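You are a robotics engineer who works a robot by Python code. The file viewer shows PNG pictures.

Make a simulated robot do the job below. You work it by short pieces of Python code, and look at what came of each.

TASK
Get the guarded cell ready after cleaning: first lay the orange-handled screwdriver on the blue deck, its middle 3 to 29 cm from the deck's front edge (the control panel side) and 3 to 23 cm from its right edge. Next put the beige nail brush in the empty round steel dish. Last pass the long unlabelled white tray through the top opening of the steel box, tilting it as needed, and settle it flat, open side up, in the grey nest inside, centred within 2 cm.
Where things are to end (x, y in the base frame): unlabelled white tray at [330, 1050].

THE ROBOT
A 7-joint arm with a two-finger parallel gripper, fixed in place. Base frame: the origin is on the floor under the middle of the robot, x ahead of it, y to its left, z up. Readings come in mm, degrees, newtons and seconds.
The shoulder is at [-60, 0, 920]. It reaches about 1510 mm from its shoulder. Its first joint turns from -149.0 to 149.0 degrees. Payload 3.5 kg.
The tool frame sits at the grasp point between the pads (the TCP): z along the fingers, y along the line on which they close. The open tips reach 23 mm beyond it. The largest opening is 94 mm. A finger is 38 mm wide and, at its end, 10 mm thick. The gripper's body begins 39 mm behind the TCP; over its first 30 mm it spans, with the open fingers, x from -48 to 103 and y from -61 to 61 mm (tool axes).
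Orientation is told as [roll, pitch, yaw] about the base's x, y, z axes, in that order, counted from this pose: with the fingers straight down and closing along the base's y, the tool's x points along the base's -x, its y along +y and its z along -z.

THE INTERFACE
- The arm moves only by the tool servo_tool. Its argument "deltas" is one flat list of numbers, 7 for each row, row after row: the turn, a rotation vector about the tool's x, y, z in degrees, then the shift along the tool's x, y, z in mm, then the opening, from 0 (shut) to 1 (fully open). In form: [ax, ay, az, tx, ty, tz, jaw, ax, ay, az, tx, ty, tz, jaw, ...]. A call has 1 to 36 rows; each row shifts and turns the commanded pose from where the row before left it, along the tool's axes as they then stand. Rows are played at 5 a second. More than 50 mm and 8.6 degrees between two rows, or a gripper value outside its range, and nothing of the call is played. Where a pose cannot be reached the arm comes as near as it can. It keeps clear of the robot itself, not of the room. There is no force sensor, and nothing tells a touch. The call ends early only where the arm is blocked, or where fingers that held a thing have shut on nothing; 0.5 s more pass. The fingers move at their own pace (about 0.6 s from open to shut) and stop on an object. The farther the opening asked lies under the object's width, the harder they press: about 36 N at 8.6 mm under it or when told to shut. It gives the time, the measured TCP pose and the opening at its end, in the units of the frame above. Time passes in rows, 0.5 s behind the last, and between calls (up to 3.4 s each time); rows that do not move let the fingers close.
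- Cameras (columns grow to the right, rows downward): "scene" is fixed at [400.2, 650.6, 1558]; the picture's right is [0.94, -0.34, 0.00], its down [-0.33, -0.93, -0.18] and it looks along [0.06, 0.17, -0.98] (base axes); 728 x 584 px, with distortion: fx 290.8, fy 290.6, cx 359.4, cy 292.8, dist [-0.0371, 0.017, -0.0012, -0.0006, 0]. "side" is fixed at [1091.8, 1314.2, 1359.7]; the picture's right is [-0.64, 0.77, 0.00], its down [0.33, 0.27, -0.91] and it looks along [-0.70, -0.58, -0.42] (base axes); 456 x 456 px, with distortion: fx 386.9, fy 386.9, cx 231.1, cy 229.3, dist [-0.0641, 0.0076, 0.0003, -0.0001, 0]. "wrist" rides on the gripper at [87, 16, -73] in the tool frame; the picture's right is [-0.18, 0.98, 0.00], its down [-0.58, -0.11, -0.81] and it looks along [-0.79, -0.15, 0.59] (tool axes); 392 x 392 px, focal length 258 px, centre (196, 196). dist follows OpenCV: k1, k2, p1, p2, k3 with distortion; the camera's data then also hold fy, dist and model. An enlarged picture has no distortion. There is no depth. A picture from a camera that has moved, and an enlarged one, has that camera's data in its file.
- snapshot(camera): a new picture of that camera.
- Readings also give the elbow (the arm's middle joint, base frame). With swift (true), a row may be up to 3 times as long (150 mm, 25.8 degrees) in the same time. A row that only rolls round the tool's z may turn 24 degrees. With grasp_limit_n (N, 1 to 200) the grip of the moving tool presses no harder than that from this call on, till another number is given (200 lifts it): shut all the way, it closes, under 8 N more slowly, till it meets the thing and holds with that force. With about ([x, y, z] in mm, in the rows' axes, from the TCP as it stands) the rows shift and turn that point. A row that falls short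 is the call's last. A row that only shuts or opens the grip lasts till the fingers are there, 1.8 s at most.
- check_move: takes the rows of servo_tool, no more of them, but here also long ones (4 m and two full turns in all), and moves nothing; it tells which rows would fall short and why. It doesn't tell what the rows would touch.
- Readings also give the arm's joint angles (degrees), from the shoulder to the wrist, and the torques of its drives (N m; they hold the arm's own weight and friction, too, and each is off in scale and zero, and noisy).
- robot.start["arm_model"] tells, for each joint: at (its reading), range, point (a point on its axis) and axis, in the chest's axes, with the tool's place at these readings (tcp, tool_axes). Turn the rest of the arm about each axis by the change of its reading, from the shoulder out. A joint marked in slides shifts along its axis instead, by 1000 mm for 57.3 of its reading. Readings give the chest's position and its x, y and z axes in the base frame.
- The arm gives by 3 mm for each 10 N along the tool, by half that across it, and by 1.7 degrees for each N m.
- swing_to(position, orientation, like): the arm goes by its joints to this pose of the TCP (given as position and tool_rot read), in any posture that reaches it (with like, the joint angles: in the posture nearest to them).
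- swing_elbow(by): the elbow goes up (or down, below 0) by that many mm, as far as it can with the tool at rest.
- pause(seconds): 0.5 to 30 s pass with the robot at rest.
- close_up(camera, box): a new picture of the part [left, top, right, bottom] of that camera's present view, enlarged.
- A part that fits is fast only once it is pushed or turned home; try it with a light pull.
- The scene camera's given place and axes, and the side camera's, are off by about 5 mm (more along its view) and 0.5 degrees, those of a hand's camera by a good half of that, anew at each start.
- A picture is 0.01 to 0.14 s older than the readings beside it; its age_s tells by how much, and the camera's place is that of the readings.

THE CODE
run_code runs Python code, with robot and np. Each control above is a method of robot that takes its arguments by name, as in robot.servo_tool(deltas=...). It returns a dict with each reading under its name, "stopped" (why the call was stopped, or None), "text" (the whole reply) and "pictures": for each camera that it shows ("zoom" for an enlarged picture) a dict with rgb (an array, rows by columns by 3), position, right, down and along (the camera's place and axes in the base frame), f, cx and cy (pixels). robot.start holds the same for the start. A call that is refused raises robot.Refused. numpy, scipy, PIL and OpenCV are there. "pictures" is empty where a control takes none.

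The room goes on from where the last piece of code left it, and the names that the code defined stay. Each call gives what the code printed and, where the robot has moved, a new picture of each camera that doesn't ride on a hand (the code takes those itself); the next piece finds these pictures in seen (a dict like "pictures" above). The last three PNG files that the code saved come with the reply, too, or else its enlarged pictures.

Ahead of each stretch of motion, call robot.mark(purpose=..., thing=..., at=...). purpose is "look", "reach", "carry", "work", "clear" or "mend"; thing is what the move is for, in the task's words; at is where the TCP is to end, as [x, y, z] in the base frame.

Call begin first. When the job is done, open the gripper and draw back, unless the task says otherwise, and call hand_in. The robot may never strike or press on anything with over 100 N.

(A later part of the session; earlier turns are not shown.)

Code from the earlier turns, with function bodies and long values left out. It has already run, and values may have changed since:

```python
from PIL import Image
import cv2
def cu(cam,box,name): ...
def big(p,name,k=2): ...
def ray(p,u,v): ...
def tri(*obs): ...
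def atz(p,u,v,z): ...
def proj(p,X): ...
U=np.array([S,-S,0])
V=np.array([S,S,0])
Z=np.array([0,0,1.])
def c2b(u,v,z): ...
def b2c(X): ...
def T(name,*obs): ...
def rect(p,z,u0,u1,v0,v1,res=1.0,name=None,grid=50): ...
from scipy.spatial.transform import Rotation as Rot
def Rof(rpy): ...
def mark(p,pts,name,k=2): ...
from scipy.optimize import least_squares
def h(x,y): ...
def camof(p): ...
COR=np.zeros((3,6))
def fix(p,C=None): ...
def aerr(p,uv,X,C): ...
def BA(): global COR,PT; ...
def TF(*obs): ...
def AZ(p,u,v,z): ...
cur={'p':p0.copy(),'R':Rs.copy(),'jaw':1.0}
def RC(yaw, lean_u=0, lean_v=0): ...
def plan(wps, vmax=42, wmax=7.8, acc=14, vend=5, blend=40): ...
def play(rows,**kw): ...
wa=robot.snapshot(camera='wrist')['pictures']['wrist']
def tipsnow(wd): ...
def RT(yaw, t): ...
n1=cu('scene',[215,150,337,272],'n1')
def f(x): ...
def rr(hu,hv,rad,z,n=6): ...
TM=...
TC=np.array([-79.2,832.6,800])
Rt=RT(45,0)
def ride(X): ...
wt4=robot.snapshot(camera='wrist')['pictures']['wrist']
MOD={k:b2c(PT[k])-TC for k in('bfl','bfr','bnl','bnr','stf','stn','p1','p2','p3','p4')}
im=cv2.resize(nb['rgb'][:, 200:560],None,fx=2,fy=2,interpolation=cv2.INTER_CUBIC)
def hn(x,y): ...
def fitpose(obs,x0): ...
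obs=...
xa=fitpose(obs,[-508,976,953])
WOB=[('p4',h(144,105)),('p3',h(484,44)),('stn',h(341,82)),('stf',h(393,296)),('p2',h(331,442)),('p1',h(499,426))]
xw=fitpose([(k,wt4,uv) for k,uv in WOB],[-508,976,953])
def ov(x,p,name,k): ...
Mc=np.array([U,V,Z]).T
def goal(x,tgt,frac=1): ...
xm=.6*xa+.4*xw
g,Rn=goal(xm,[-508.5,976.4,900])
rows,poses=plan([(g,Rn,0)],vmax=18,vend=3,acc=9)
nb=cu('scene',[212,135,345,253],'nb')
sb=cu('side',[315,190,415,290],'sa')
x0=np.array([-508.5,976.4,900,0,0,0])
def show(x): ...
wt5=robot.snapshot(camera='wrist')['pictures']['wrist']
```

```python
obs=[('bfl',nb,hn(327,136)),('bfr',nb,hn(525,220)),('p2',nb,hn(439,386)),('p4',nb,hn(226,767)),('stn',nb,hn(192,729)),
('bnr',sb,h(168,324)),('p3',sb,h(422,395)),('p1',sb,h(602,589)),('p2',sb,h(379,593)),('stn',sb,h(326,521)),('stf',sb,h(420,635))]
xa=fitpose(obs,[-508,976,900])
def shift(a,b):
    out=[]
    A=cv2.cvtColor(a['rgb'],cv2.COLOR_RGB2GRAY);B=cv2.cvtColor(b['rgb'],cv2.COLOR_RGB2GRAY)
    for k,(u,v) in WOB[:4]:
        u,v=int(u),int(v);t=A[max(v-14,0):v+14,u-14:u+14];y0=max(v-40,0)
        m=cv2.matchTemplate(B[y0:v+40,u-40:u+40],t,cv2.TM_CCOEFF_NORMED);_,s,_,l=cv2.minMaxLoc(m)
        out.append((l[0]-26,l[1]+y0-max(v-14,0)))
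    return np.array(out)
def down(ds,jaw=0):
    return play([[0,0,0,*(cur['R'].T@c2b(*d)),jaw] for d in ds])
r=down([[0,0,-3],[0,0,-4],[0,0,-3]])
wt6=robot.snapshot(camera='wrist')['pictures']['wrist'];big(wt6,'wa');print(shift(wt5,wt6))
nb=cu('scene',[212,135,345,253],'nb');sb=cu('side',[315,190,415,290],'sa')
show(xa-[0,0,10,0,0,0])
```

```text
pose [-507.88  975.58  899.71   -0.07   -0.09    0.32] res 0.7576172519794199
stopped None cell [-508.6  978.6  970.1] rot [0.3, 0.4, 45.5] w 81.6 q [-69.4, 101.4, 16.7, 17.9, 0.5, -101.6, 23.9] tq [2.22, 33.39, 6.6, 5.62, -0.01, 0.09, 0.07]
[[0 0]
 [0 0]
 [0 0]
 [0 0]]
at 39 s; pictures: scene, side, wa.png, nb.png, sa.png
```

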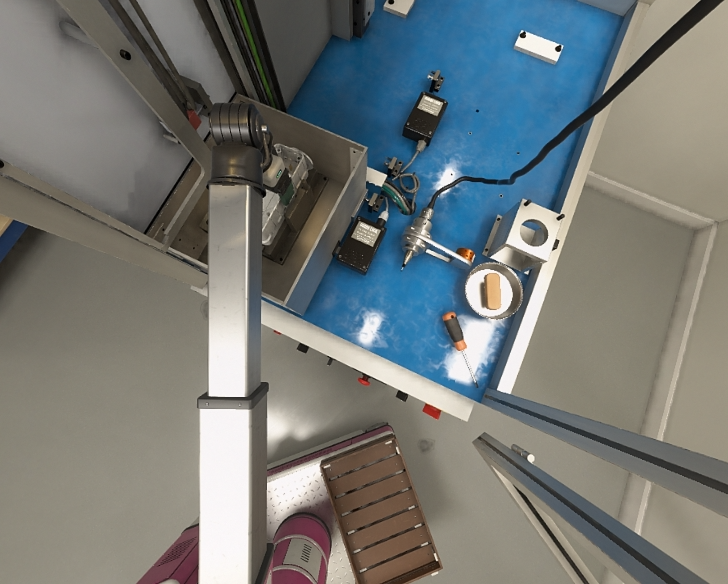

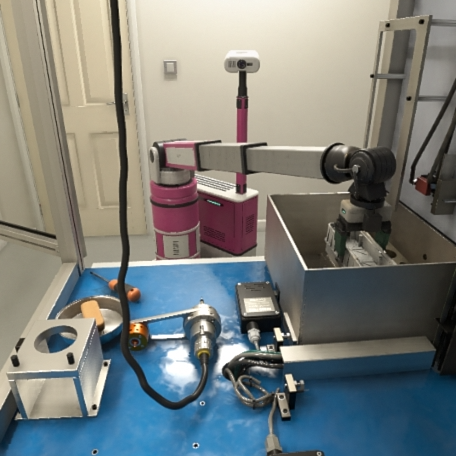

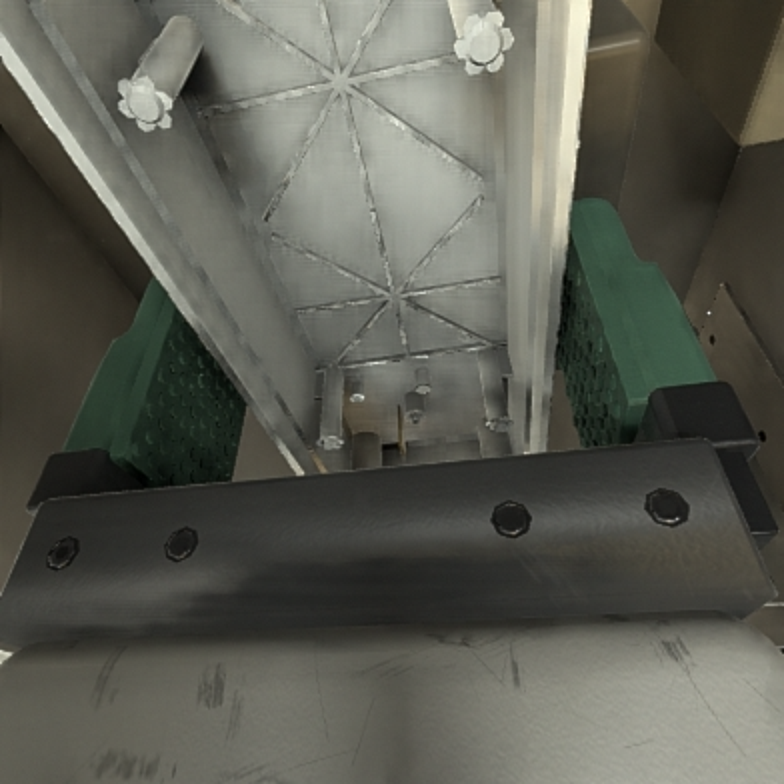

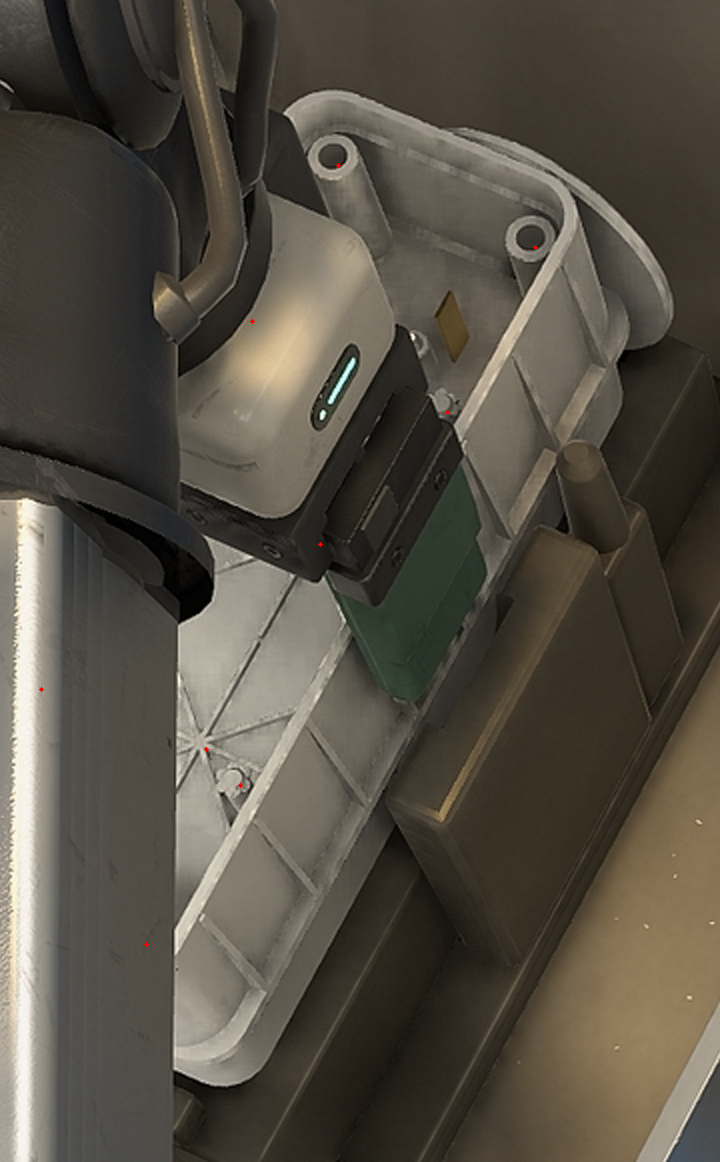

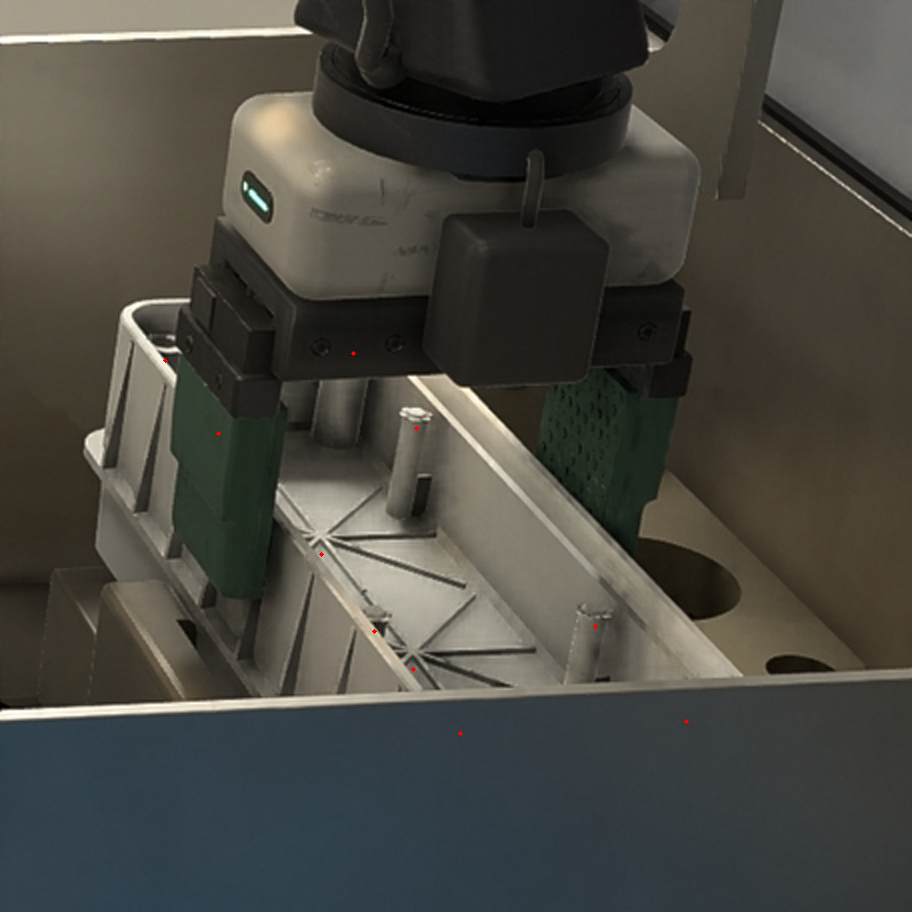

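```python
c1=cu('side',[315,222,391,298],'c1')
c2=cu('scene',[235,150,357,248],'c2')
c3=cu('wrist',[262,0,362,100],'c3')
def crop(p,box,name,k=4,g=1.4):
    a=p['rgb'][box[1]:box[3],box[0]:box[2]]
    Image.fromarray((cv2.resize(a,None,fx=k,fy=k,interpolation=cv2.INTER_CUBIC)*g).clip(0,255).astype('uint8')).save(name+'.png')
crop(c1,[20,60,260,300],'c1');crop(c2,[220,150,520,450],'c2',3);crop(c3,[0,0,392,392],'c3',2)
```

```text
at 39 s; pictures: c1.png, c2.png, c3.png
```

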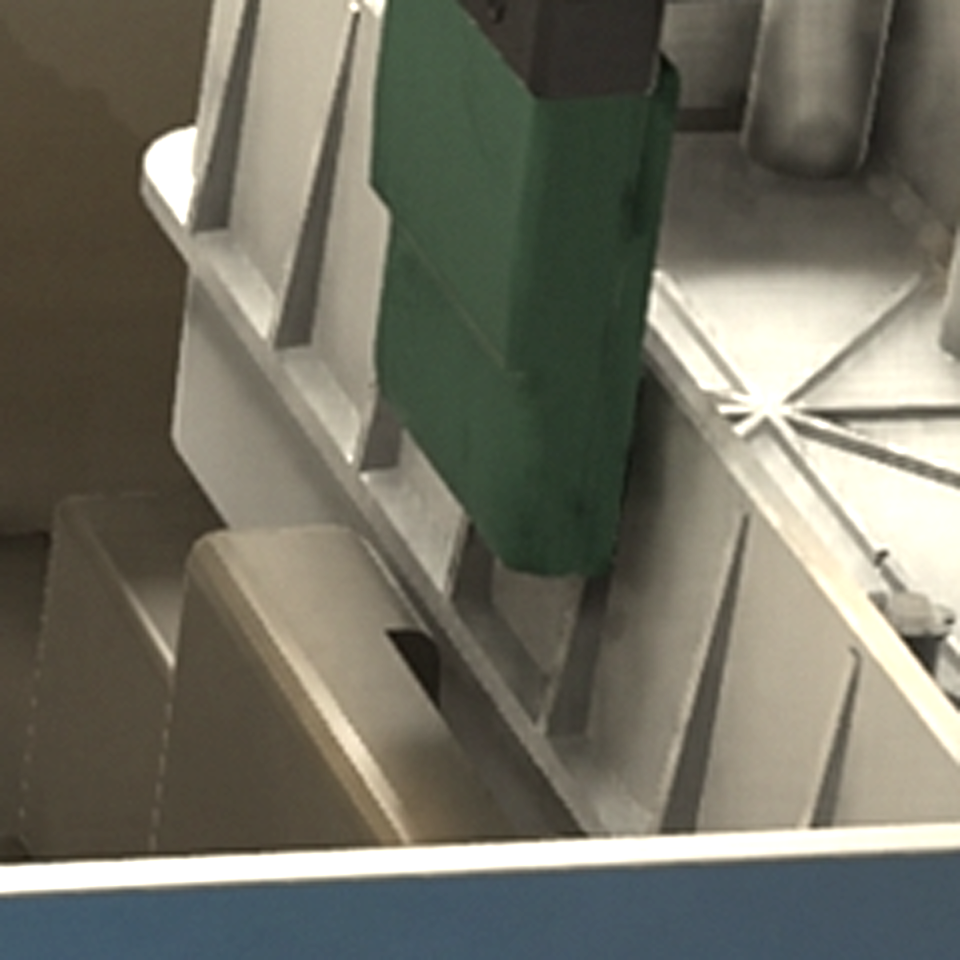

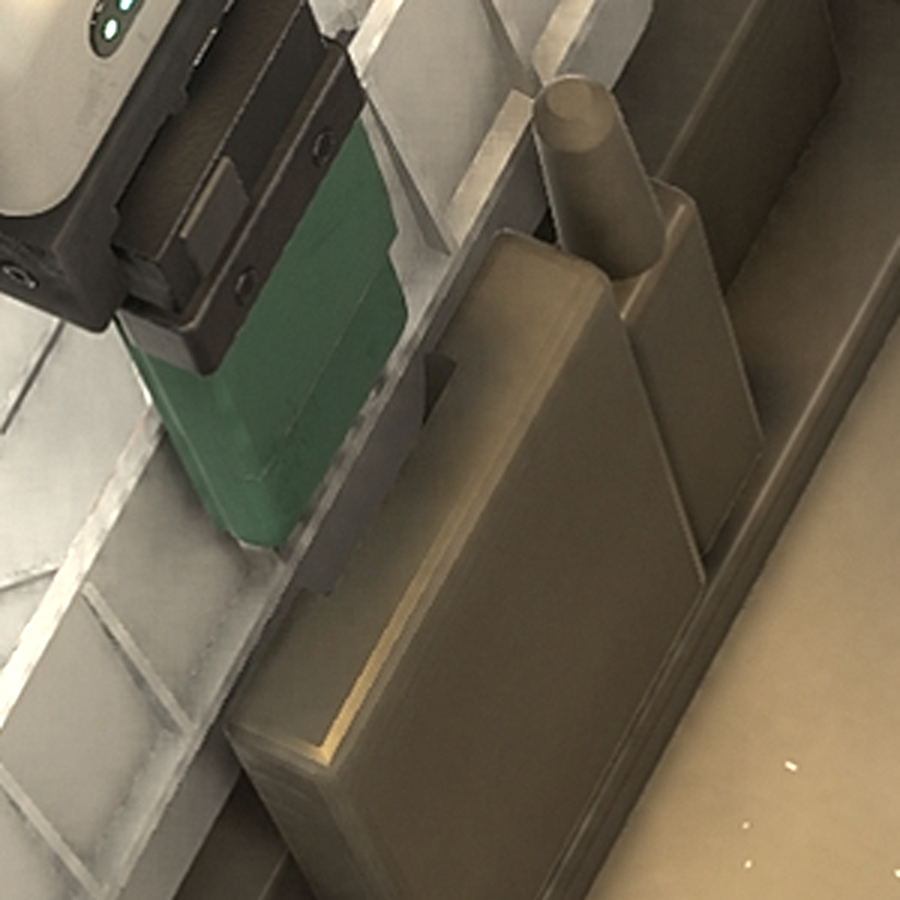

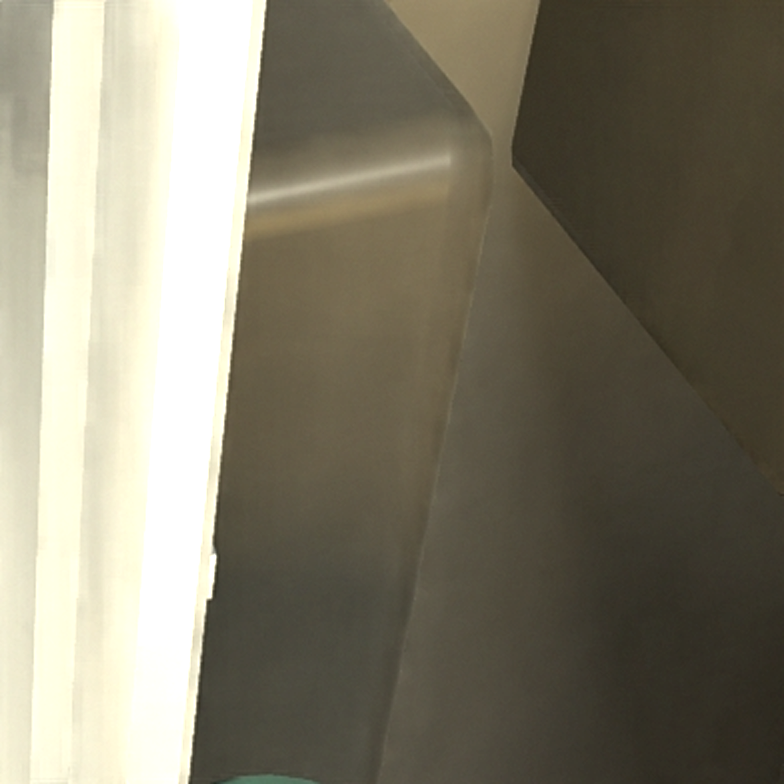

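```python
def hc(x,y,x0,y0,k): return ((x+.5)/k-.5+x0,(y+.5)/k-.5+y0)
obs=[('bfl',nb,hn(333,156)),('bfr',nb,hn(530,238)),('p2',nb,hn(445,403)),('p4',nb,hn(233,781)),('stn',nb,hn(199,743)),
('bnr',sb,h(162,342)),('p3',sb,h(415,413)),('p1',sb,h(595,610)),('p2',sb,h(373,613)),('stn',sb,h(320,538)),('stf',sb,h(413,655))]
xb=fitpose(obs,[-508,976,900])
print('rib3',TF((c1,*hc(358,470,20,60,4)),(c2,*hc(190,732,220,150,3))))
print('rib2',TF((c1,*hc(273,346,20,60,4)),(c2,*hc(103,893,220,150,3))))
print('rib4',TF((c1,*hc(447,595,20,60,4)),(c2,*hc(284,563,220,150,3))))
print('notch front inner',TF((c1,*hc(427,630,20,60,4)),(c2,*hc(304,587,220,150,3))))
print('notch front deep',TF((c1,*hc(385,631,20,60,4)),(c2,*hc(329,597,220,150,3))))
print('Lwall outer front corner',TF((c3,*h(490,175)),(n1,212,236)))
print('Lwall outer front corner',TF((wa,*h(499,206)),(c3,*h(490,175))))
print('block back corner',TF((wt6,*h(742,146)),(n1,199,157)))
for z in (920,924.4,929): print(z,'Lwall inner edge',AZ(n1,240,249,z),AZ(n1,337,72,z),'outer',AZ(n1,212,236,z),AZ(c3,*h(490,190),z),AZ(c3,*h(385,750),z))
# flange lower edge in the side view
for uu in (-466,-464.5,-463):
    o,d=ray(fix(c1),*hc(350,505,20,60,4));o=b2c(o);d=b2c(d);print(uu,o+d*(uu-o[0])/d[0])
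```

```text
pose [-507.31  974.74  894.02   -0.21   -0.2     0.44] res 0.7091645799866277
rib3 (array([-464.4,  939.4,  928.6]), [0.2, 0.2])
rib2 (array([-463.9,  914.3,  929.2]), [0.2, 0.2])
rib4 (array([-464.1,  965.8,  929.4]), [0.2, 0.2])
notch front inner (array([-462.4,  965.4,  925.2]), [0.2, 0.2])
notch front deep (array([-458.4,  965.5,  925.4]), [0.0, 0.0])
Lwall outer front corner (array([-573.7,  943.1,  918.1]), [1.0, 1.0])
Lwall outer front corner (array([-569.8,  939.3,  926.5]), [1.6, 1.6])
block back corner (array([-614.6,  985.2,  897.1]), [0.3, 0.3])
920 Lwall inner edge [-555.7  941.4  920. ] [-558.7 1049.7  920. ] outer [-571.9  941.5  920. ] [-573.8  944.   920. ] [-574.   978.5  920. ]
924.4 Lwall inner edge [-553.1  940.1  924.4] [-556.1 1047.6  924.4] outer [-569.2  940.2  924.4] [-572.1  942.2  924.4] [-572.3  975.4  924.4]
929 Lwall inner edge [-550.4  938.7  929. ] [-553.4 1045.4  929. ] outer [-566.4  938.8  929. ] [-570.3  940.2  929. ] [-570.6  972.1  929. ]
-466 [-466.   933.9  921.5]
-464.5 [-464.5  937.7  923.6]
-463 [-463.   941.4  925.8]
at 39 s; pictures: none, as the robot has not moved
```

```python
robot.mark(purpose='mend',thing='long unlabelled white tray',at=[float(x) for x in c2b(-510,980,955)])
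def step(d,rot=(0,0,0),jaw=0): return [*(cur['R'].T@c2b(*rot)),*(cur['R'].T@c2b(*d)),jaw]
r=play([step([-.3,.2,6]),step([-1.2,1.1,0],[0,0,-.35]),step([0,0,-3]),step([0,0,-3])])
wt7=robot.snapshot(camera='wrist')['pictures']['wrist'];print(shift(wt5,wt7))
nb=cu('scene',[212,135,345,253],'nb');sb=cu('side',[315,190,415,290],'sa')
show(np.array([-508.9,976.3,890,0,0,0]))
```

```text
stopped None cell [-509.   979.5  968.3] rot [0.6, 0.8, 45.0] w 81.6 q [-69.3, 101.2, 16.7, 18.0, 1.0, -101.5, 24.6] tq [0.89, 43.52, 8.54, 7.55, -0.07, 0.17, 0.0]
[[0 0]
 [0 0]
 [0 0]
 [0 0]]
at 41 s; pictures: scene, side, nb.png, sa.png
```

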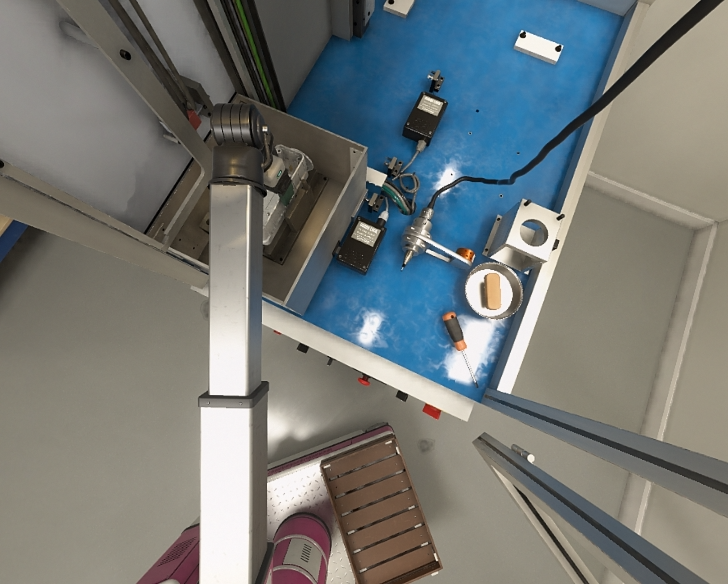

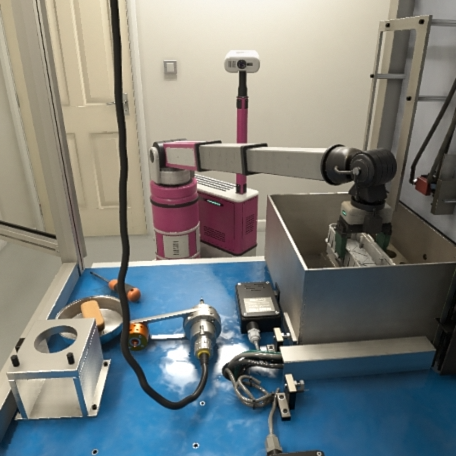

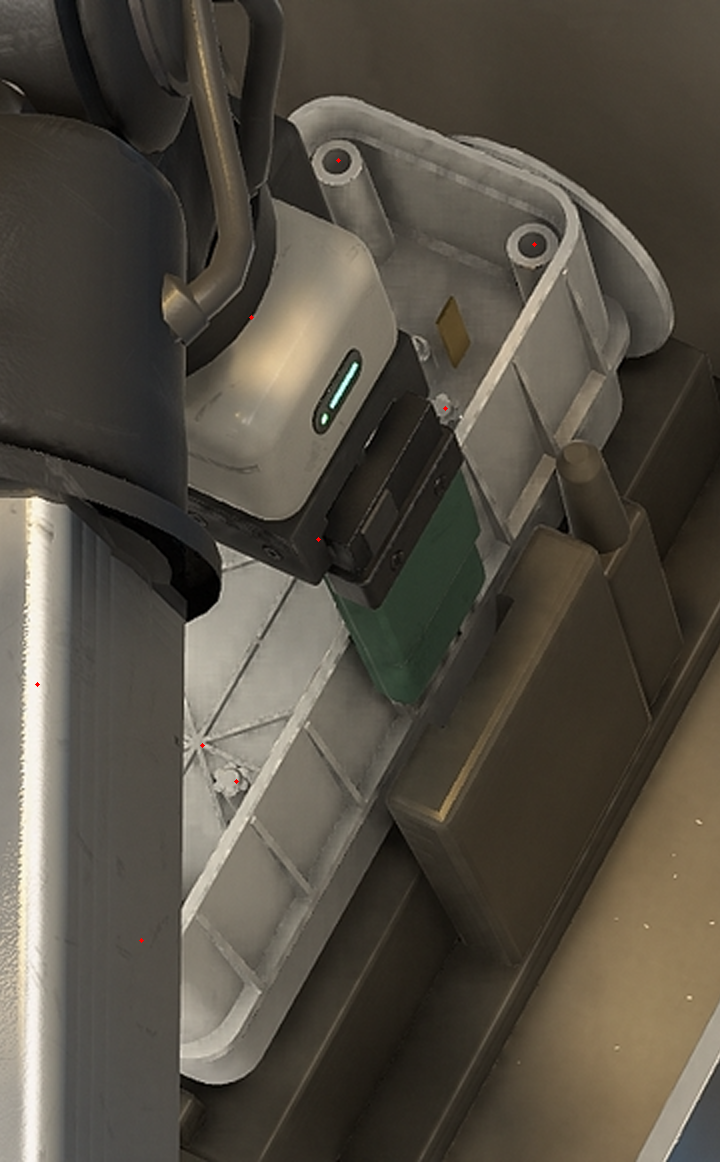

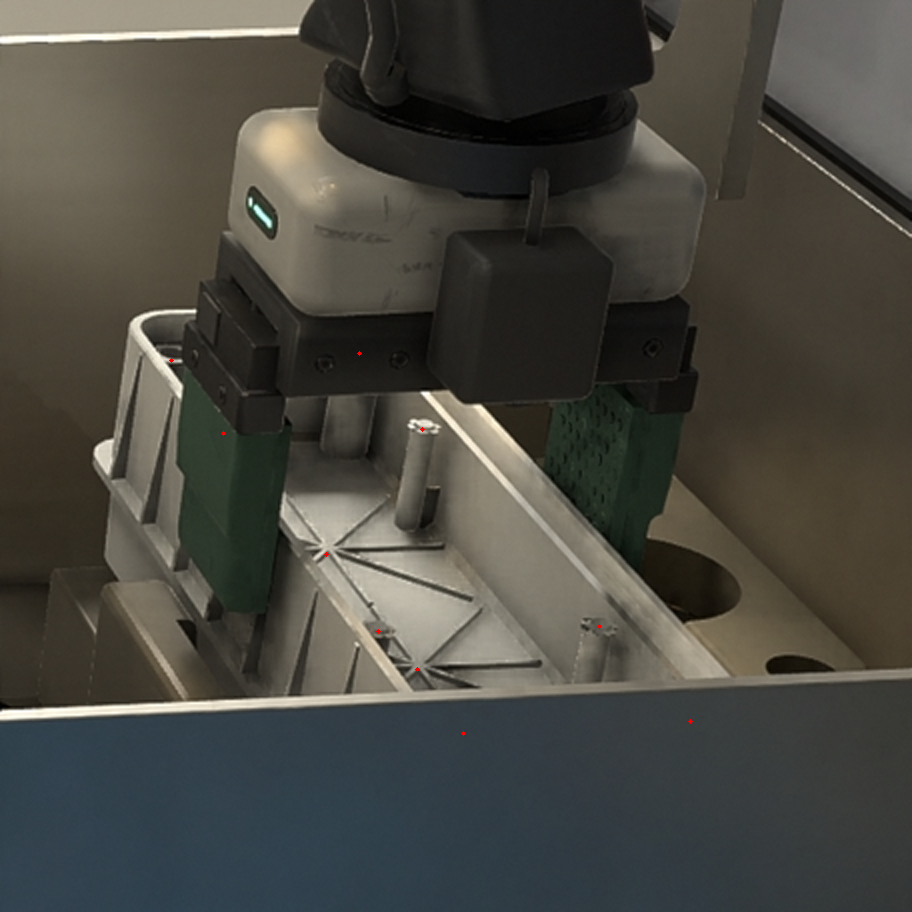

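```python
obs=[('bfl',nb,hn(337,161)),('bfr',nb,hn(532,244)),('p2',nb,hn(444,407)),('p4',nb,hn(229,781)),('stn',nb,hn(197,743)),
('bnr',sb,h(171,353)),('p3',sb,h(424,425)),('p1',sb,h(600,625)),('p2',sb,h(378,628)),('stn',sb,h(327,550)),('stf',sb,h(418,668))]
xc=fitpose(obs,[-508,976,900])
robot.mark(purpose='carry',thing='long unlabelled white tray',at=[float(x) for x in c2b(-509,980,955.5)])
dz=878.2-xc[2];print(dz)
rot=-xc[3:]*np.array([.8,0,0])
d=np.array([0,976.3-xc[1]-np.radians(rot[0])*77,0]);print(rot,d)
r=play([step(d*.7+[0,0,dz*.2],rot),step([0,0,dz*.3]),step([0,0,dz*.3]),step([0,0,dz*.2])])
wt8=robot.snapshot(camera='wrist')['pictures']['wrist'];print(shift(wt5,wt8))
nb=cu('scene',[212,135,345,253],'nb');sb=cu('side',[315,190,415,290],'sa')
show(np.array([-508.9,976.3,878.8,0,0,0]))
```

```text
pose [-509.05  975.43  890.69   -0.41   -0.22   -0.14] res 0.7679725966465996
-12.49387456878037
[0.3 0.  0. ] [0.  0.4 0. ]
stopped None cell [-510.4  980.8  955.7] rot [0.3, 0.1, 45.0] w 81.6 q [-69.4, 100.6, 16.6, 17.9, 0.4, -100.5, 24.5] tq [1.84, 42.5, 7.55, 7.31, -0.05, 0.21, -0.04]
[[0 0]
 [0 0]
 [0 0]
 [0 0]]
at 42 s; pictures: scene, side, nb.png, sa.png
```

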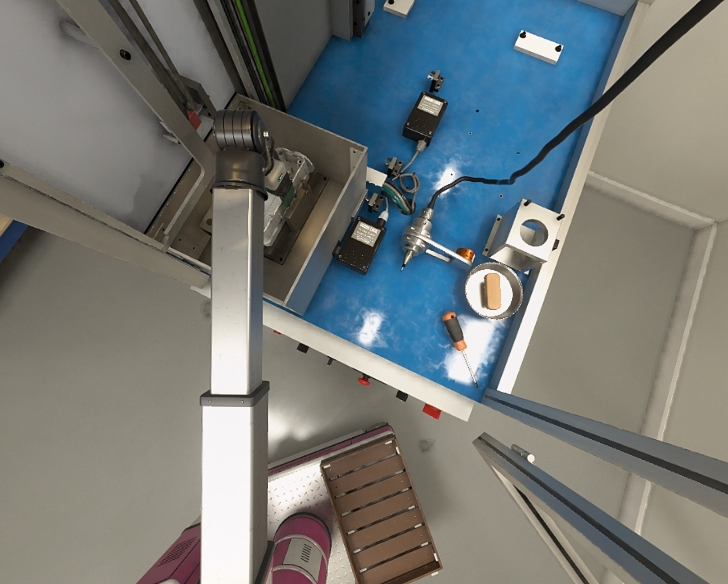

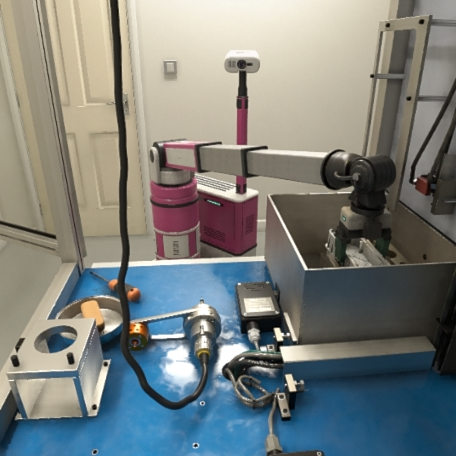

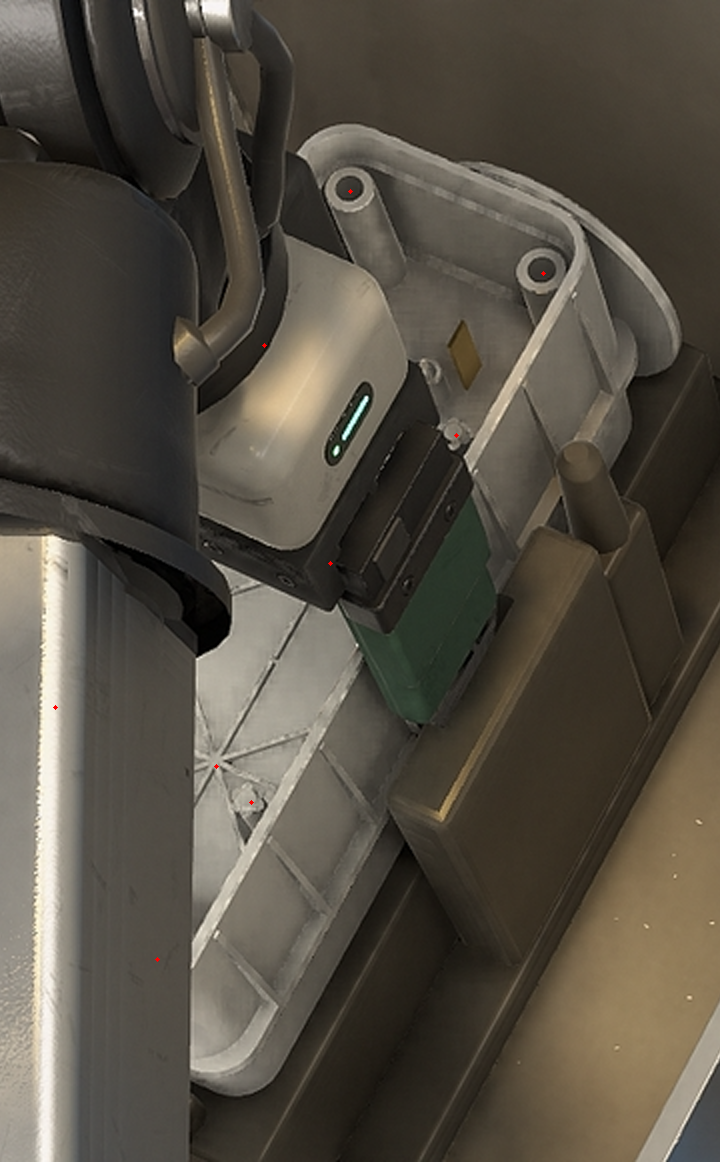

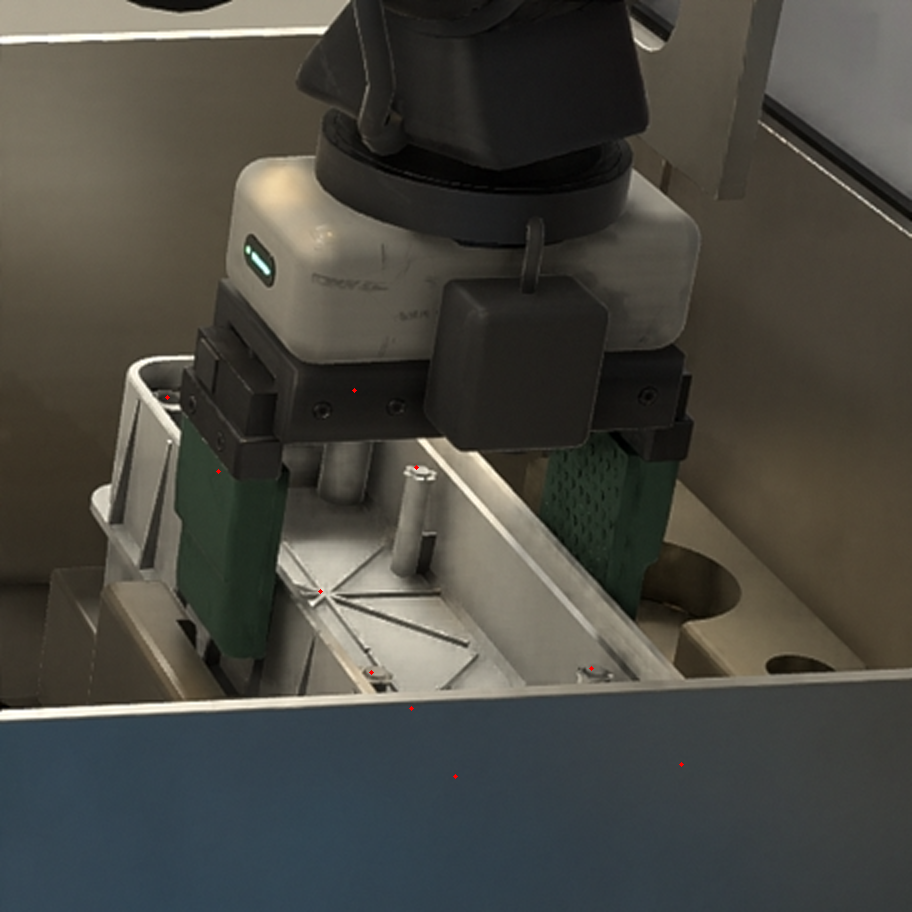

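```python
r=play([step([0,0,-2.2])])
wt9=robot.snapshot(camera='wrist')['pictures']['wrist'];print(shift(wt5,wt9))
nb=cu('scene',[212,135,345,253],'nb');sb=cu('side',[315,190,415,290],'sa')
show(np.array([-508.9,976.3,878.8,0,0,0]))
```

```text
stopped None cell [-508.5  980.1  954.3] rot [0.6, 0.4, 45.0] w 81.6 q [-69.4, 100.6, 16.6, 17.9, 0.8, -100.5, 24.5] tq [1.12, 38.54, 8.01, 6.64, -0.05, 0.43, 0.08]
[[0 0]
 [0 0]
 [0 0]
 [0 0]]
at 42 s; pictures: scene, side, nb.png, sa.png
```

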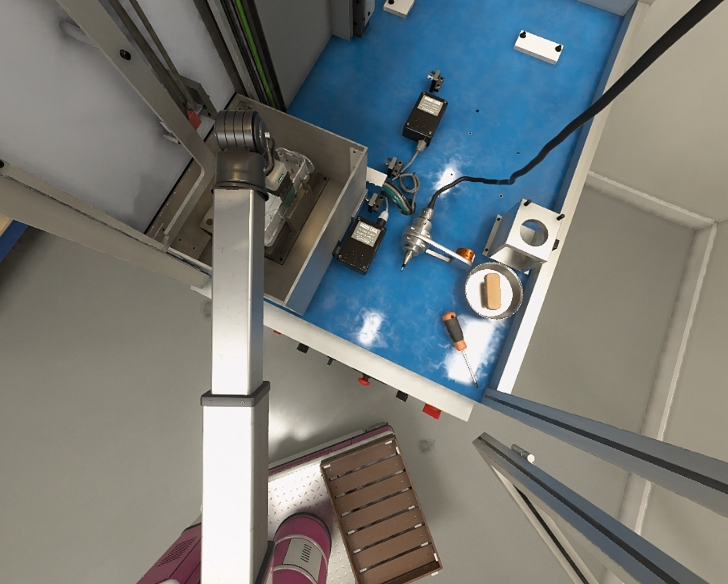

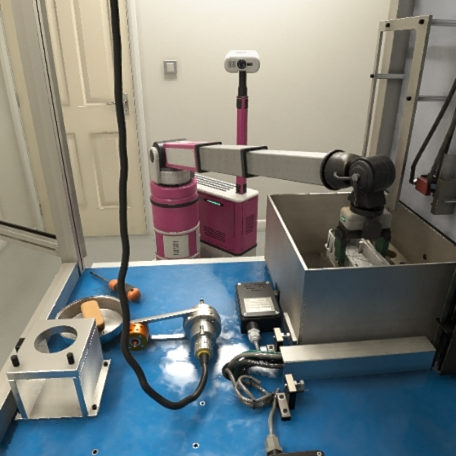

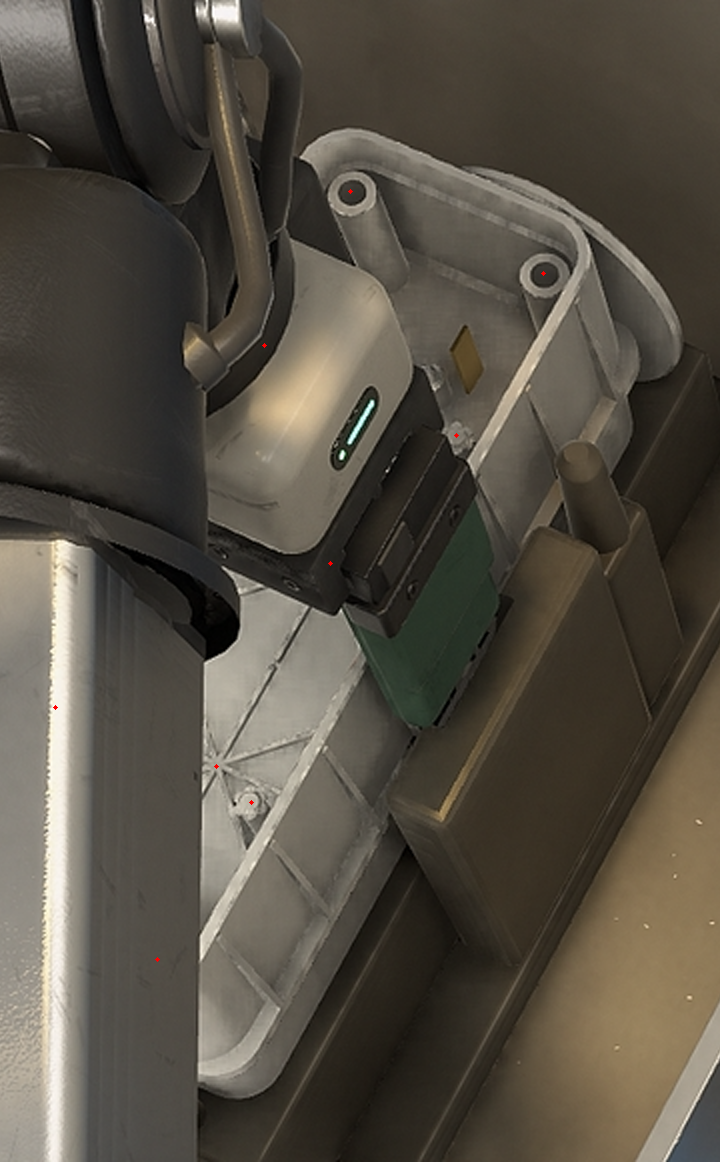

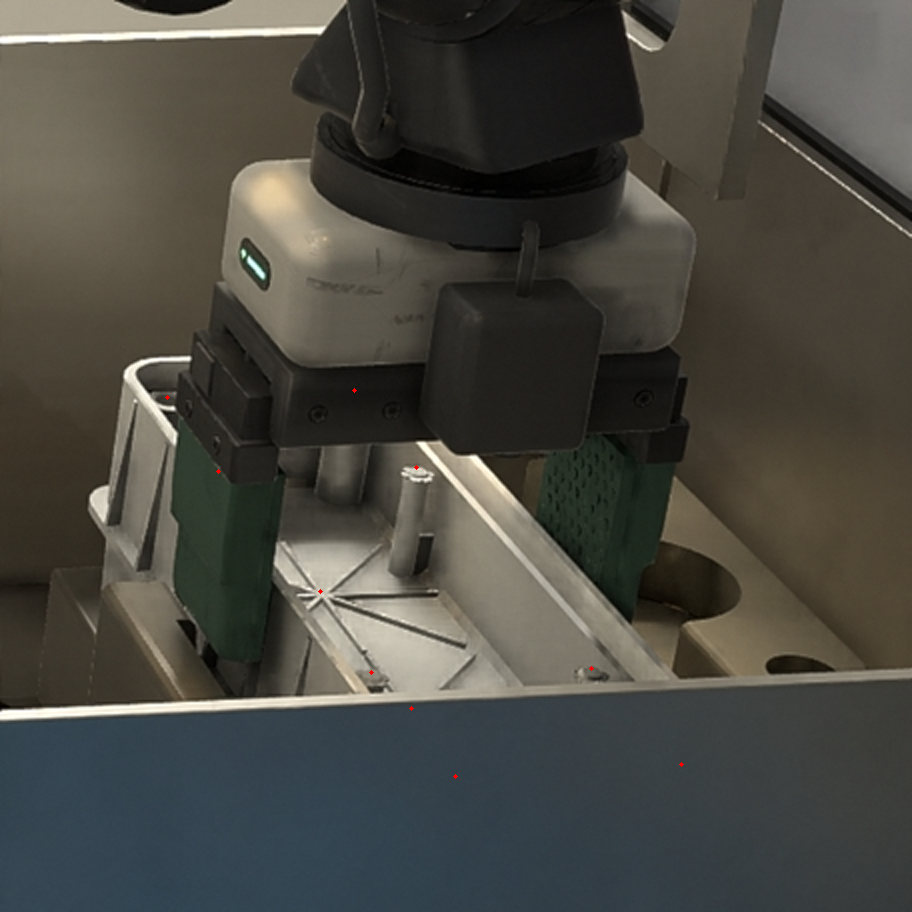

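```python
End=[-220,900,1065]
robot.mark(purpose='clear',thing='long unlabelled white tray',at=[float(x) for x in c2b(*End)])
r=play([[0,0,0,0,0,0,1]])
rows,poses=plan([([-508.5,980,1065],Rt,1),(End,Rt,1)],blend=[45],vmax=42,vend=6,acc=12)
print(np.array([b2c(p) for p,R in poses]))
t=robot.check_move(deltas=[float(x) for x in rows.ravel()])['text'];print(t)
assert 'every row is in reach' in t and r['width']>88
r=play(rows)
nb=cu('scene',[212,145,345,263],'nb');sb=cu('side',[315,200,405,290],'sa')
x=np.array([-508.9,976.3,878,0,0,0]);pp=[c2b(*(x[:3]+m)) for m in MOD.values()]
mark(fix(nb),pp,'nb',2);mark(fix(sb),pp,'sa',2)
fz=cu('scene',[400,245,560,420],'fz');_=rect(fix(fz),812,-100,230,700,1130,0.5,'fz',50)
```

```text
stopped None cell [-509.   980.8  952.7] rot [0.7, 0.4, 45.0] w 93.8 q [-69.3, 100.5, 16.6, 17.9, 1.0, -100.3, 24.5] tq [0.34, 40.84, 7.38, 6.25, -0.05, 0.04, 0.04]
[[-509.   980.8  960.5]
 [-508.9  980.6  979.3]
 [-508.8  980.4 1009.3]
 [-502.7  978.5 1047. ]
 [-471.1  969.6 1064.8]
 [-433.7  959.3 1065. ]
 [-396.3  948.9 1065. ]
 [-358.9  938.5 1065. ]
 [-321.5  928.2 1065. ]
 [-286.3  918.4 1065. ]
 [-258.5  910.7 1065. ]
 [-238.2  905.  1065. ]
 [-225.3  901.5 1065. ]
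 [-220.   900.  1065. ]]
every row is in reach
stopped None cell [-220.1  900.2 1066. ] rot [-0.4, -0.1, 45.0] w 93.8 q [-55.7, 108.5, 12.9, 14.0, -0.3, -108.4, 10.6] tq [0.36, 34.73, 13.74, 11.78, -0.15, 0.31, 0.05]
at 46 s; pictures: scene, side, nb.png, sa.png, fz.png
```

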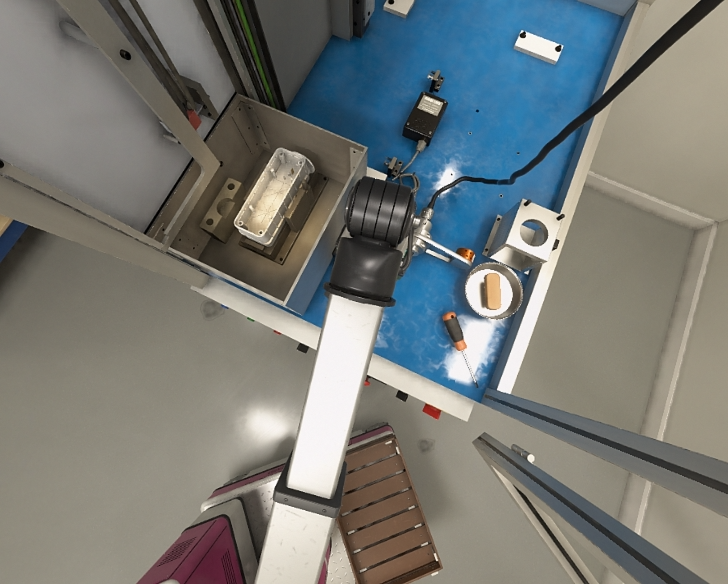

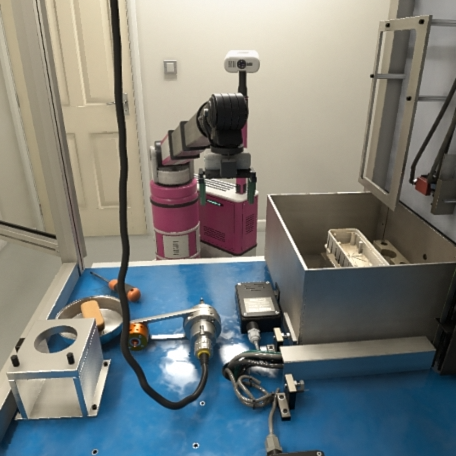

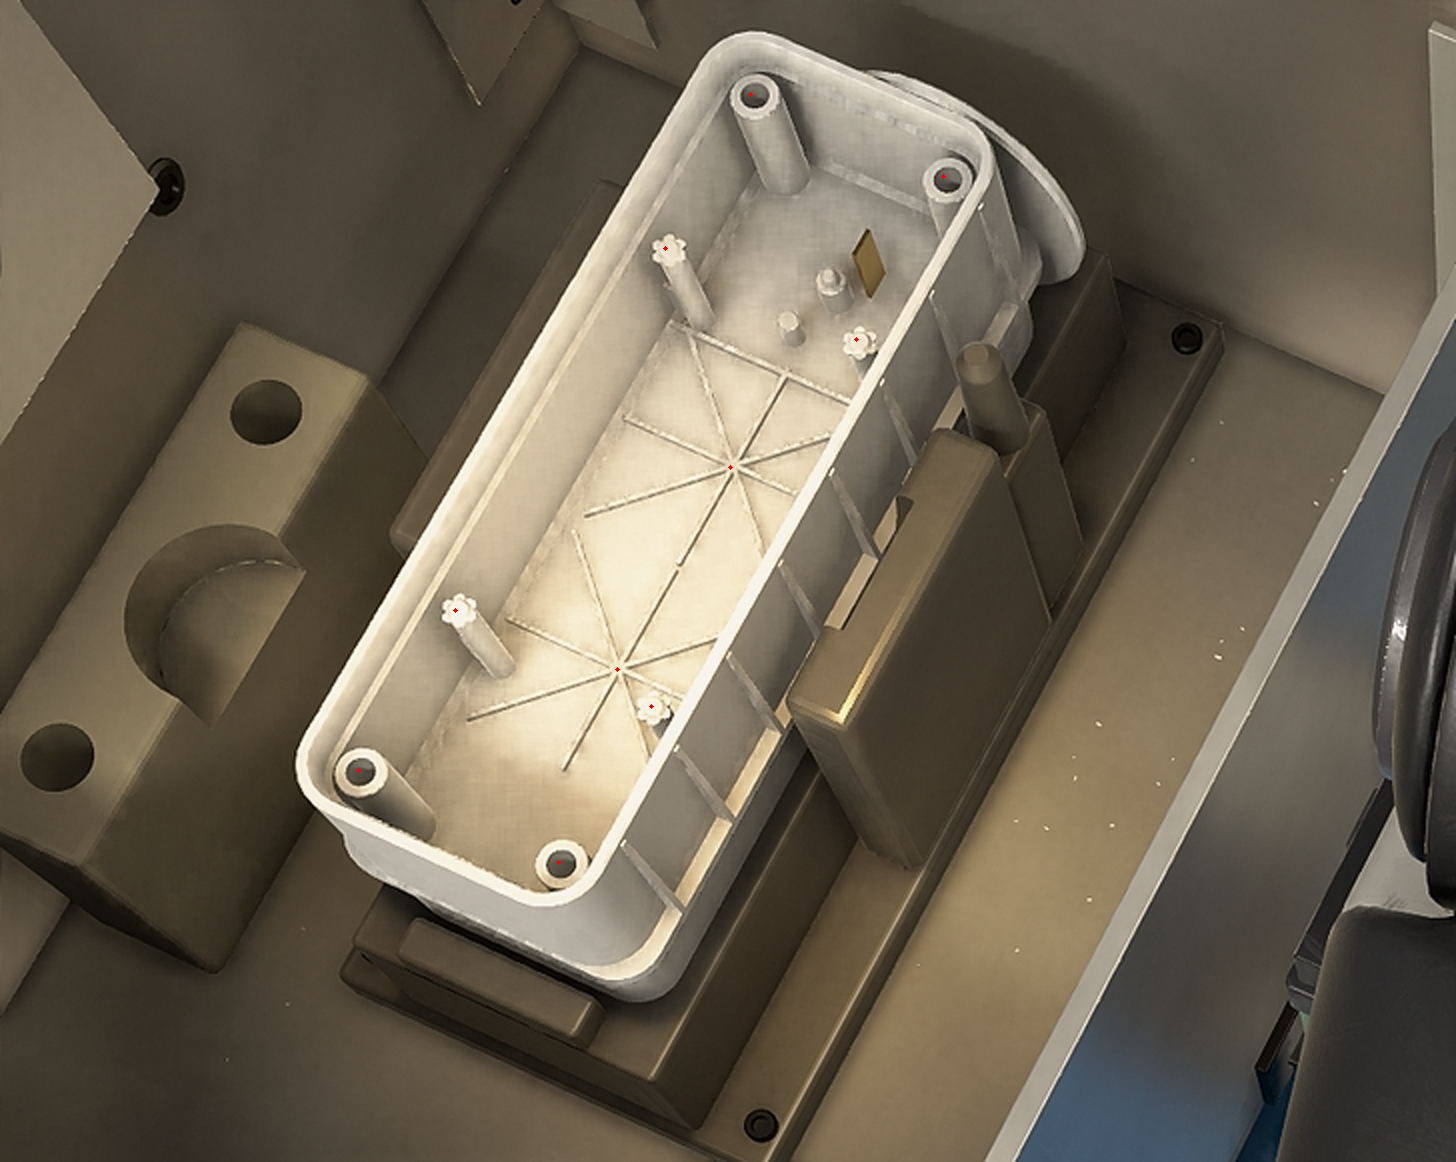

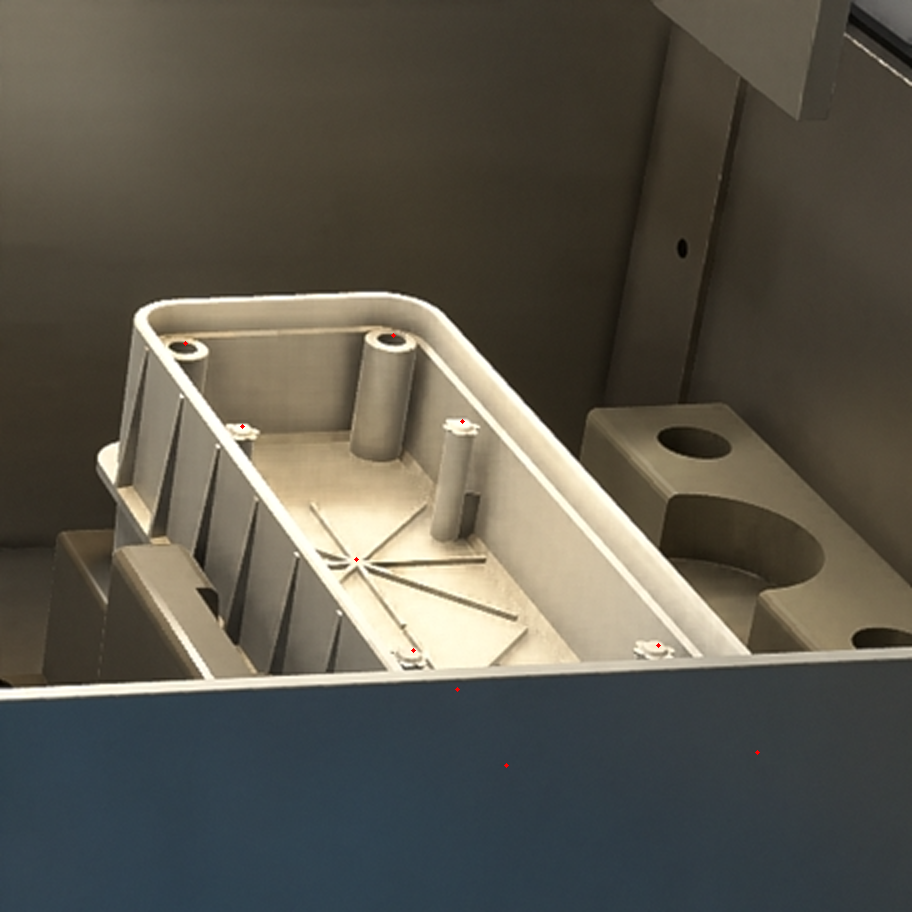

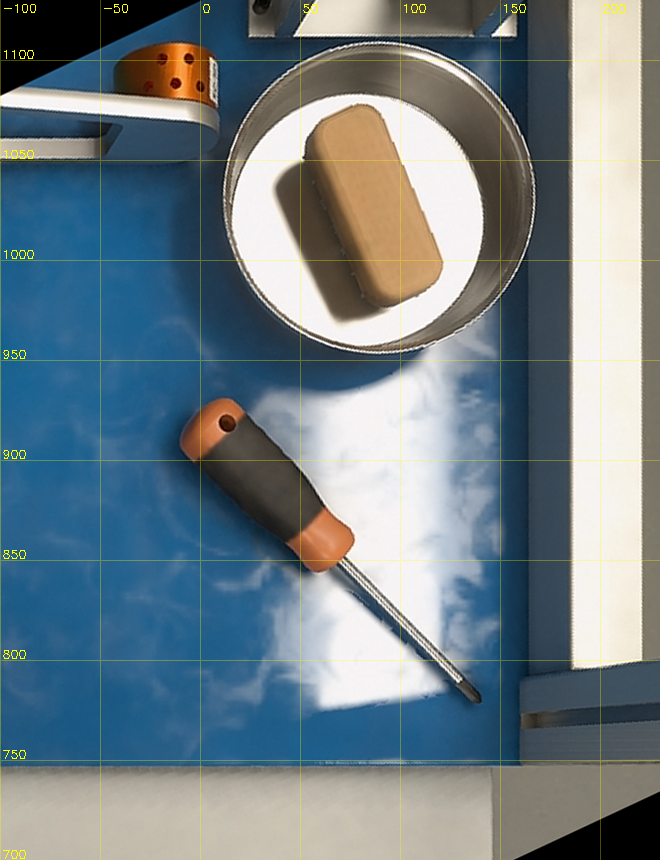

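Request:
hand_in()

```text
Handed in.
```

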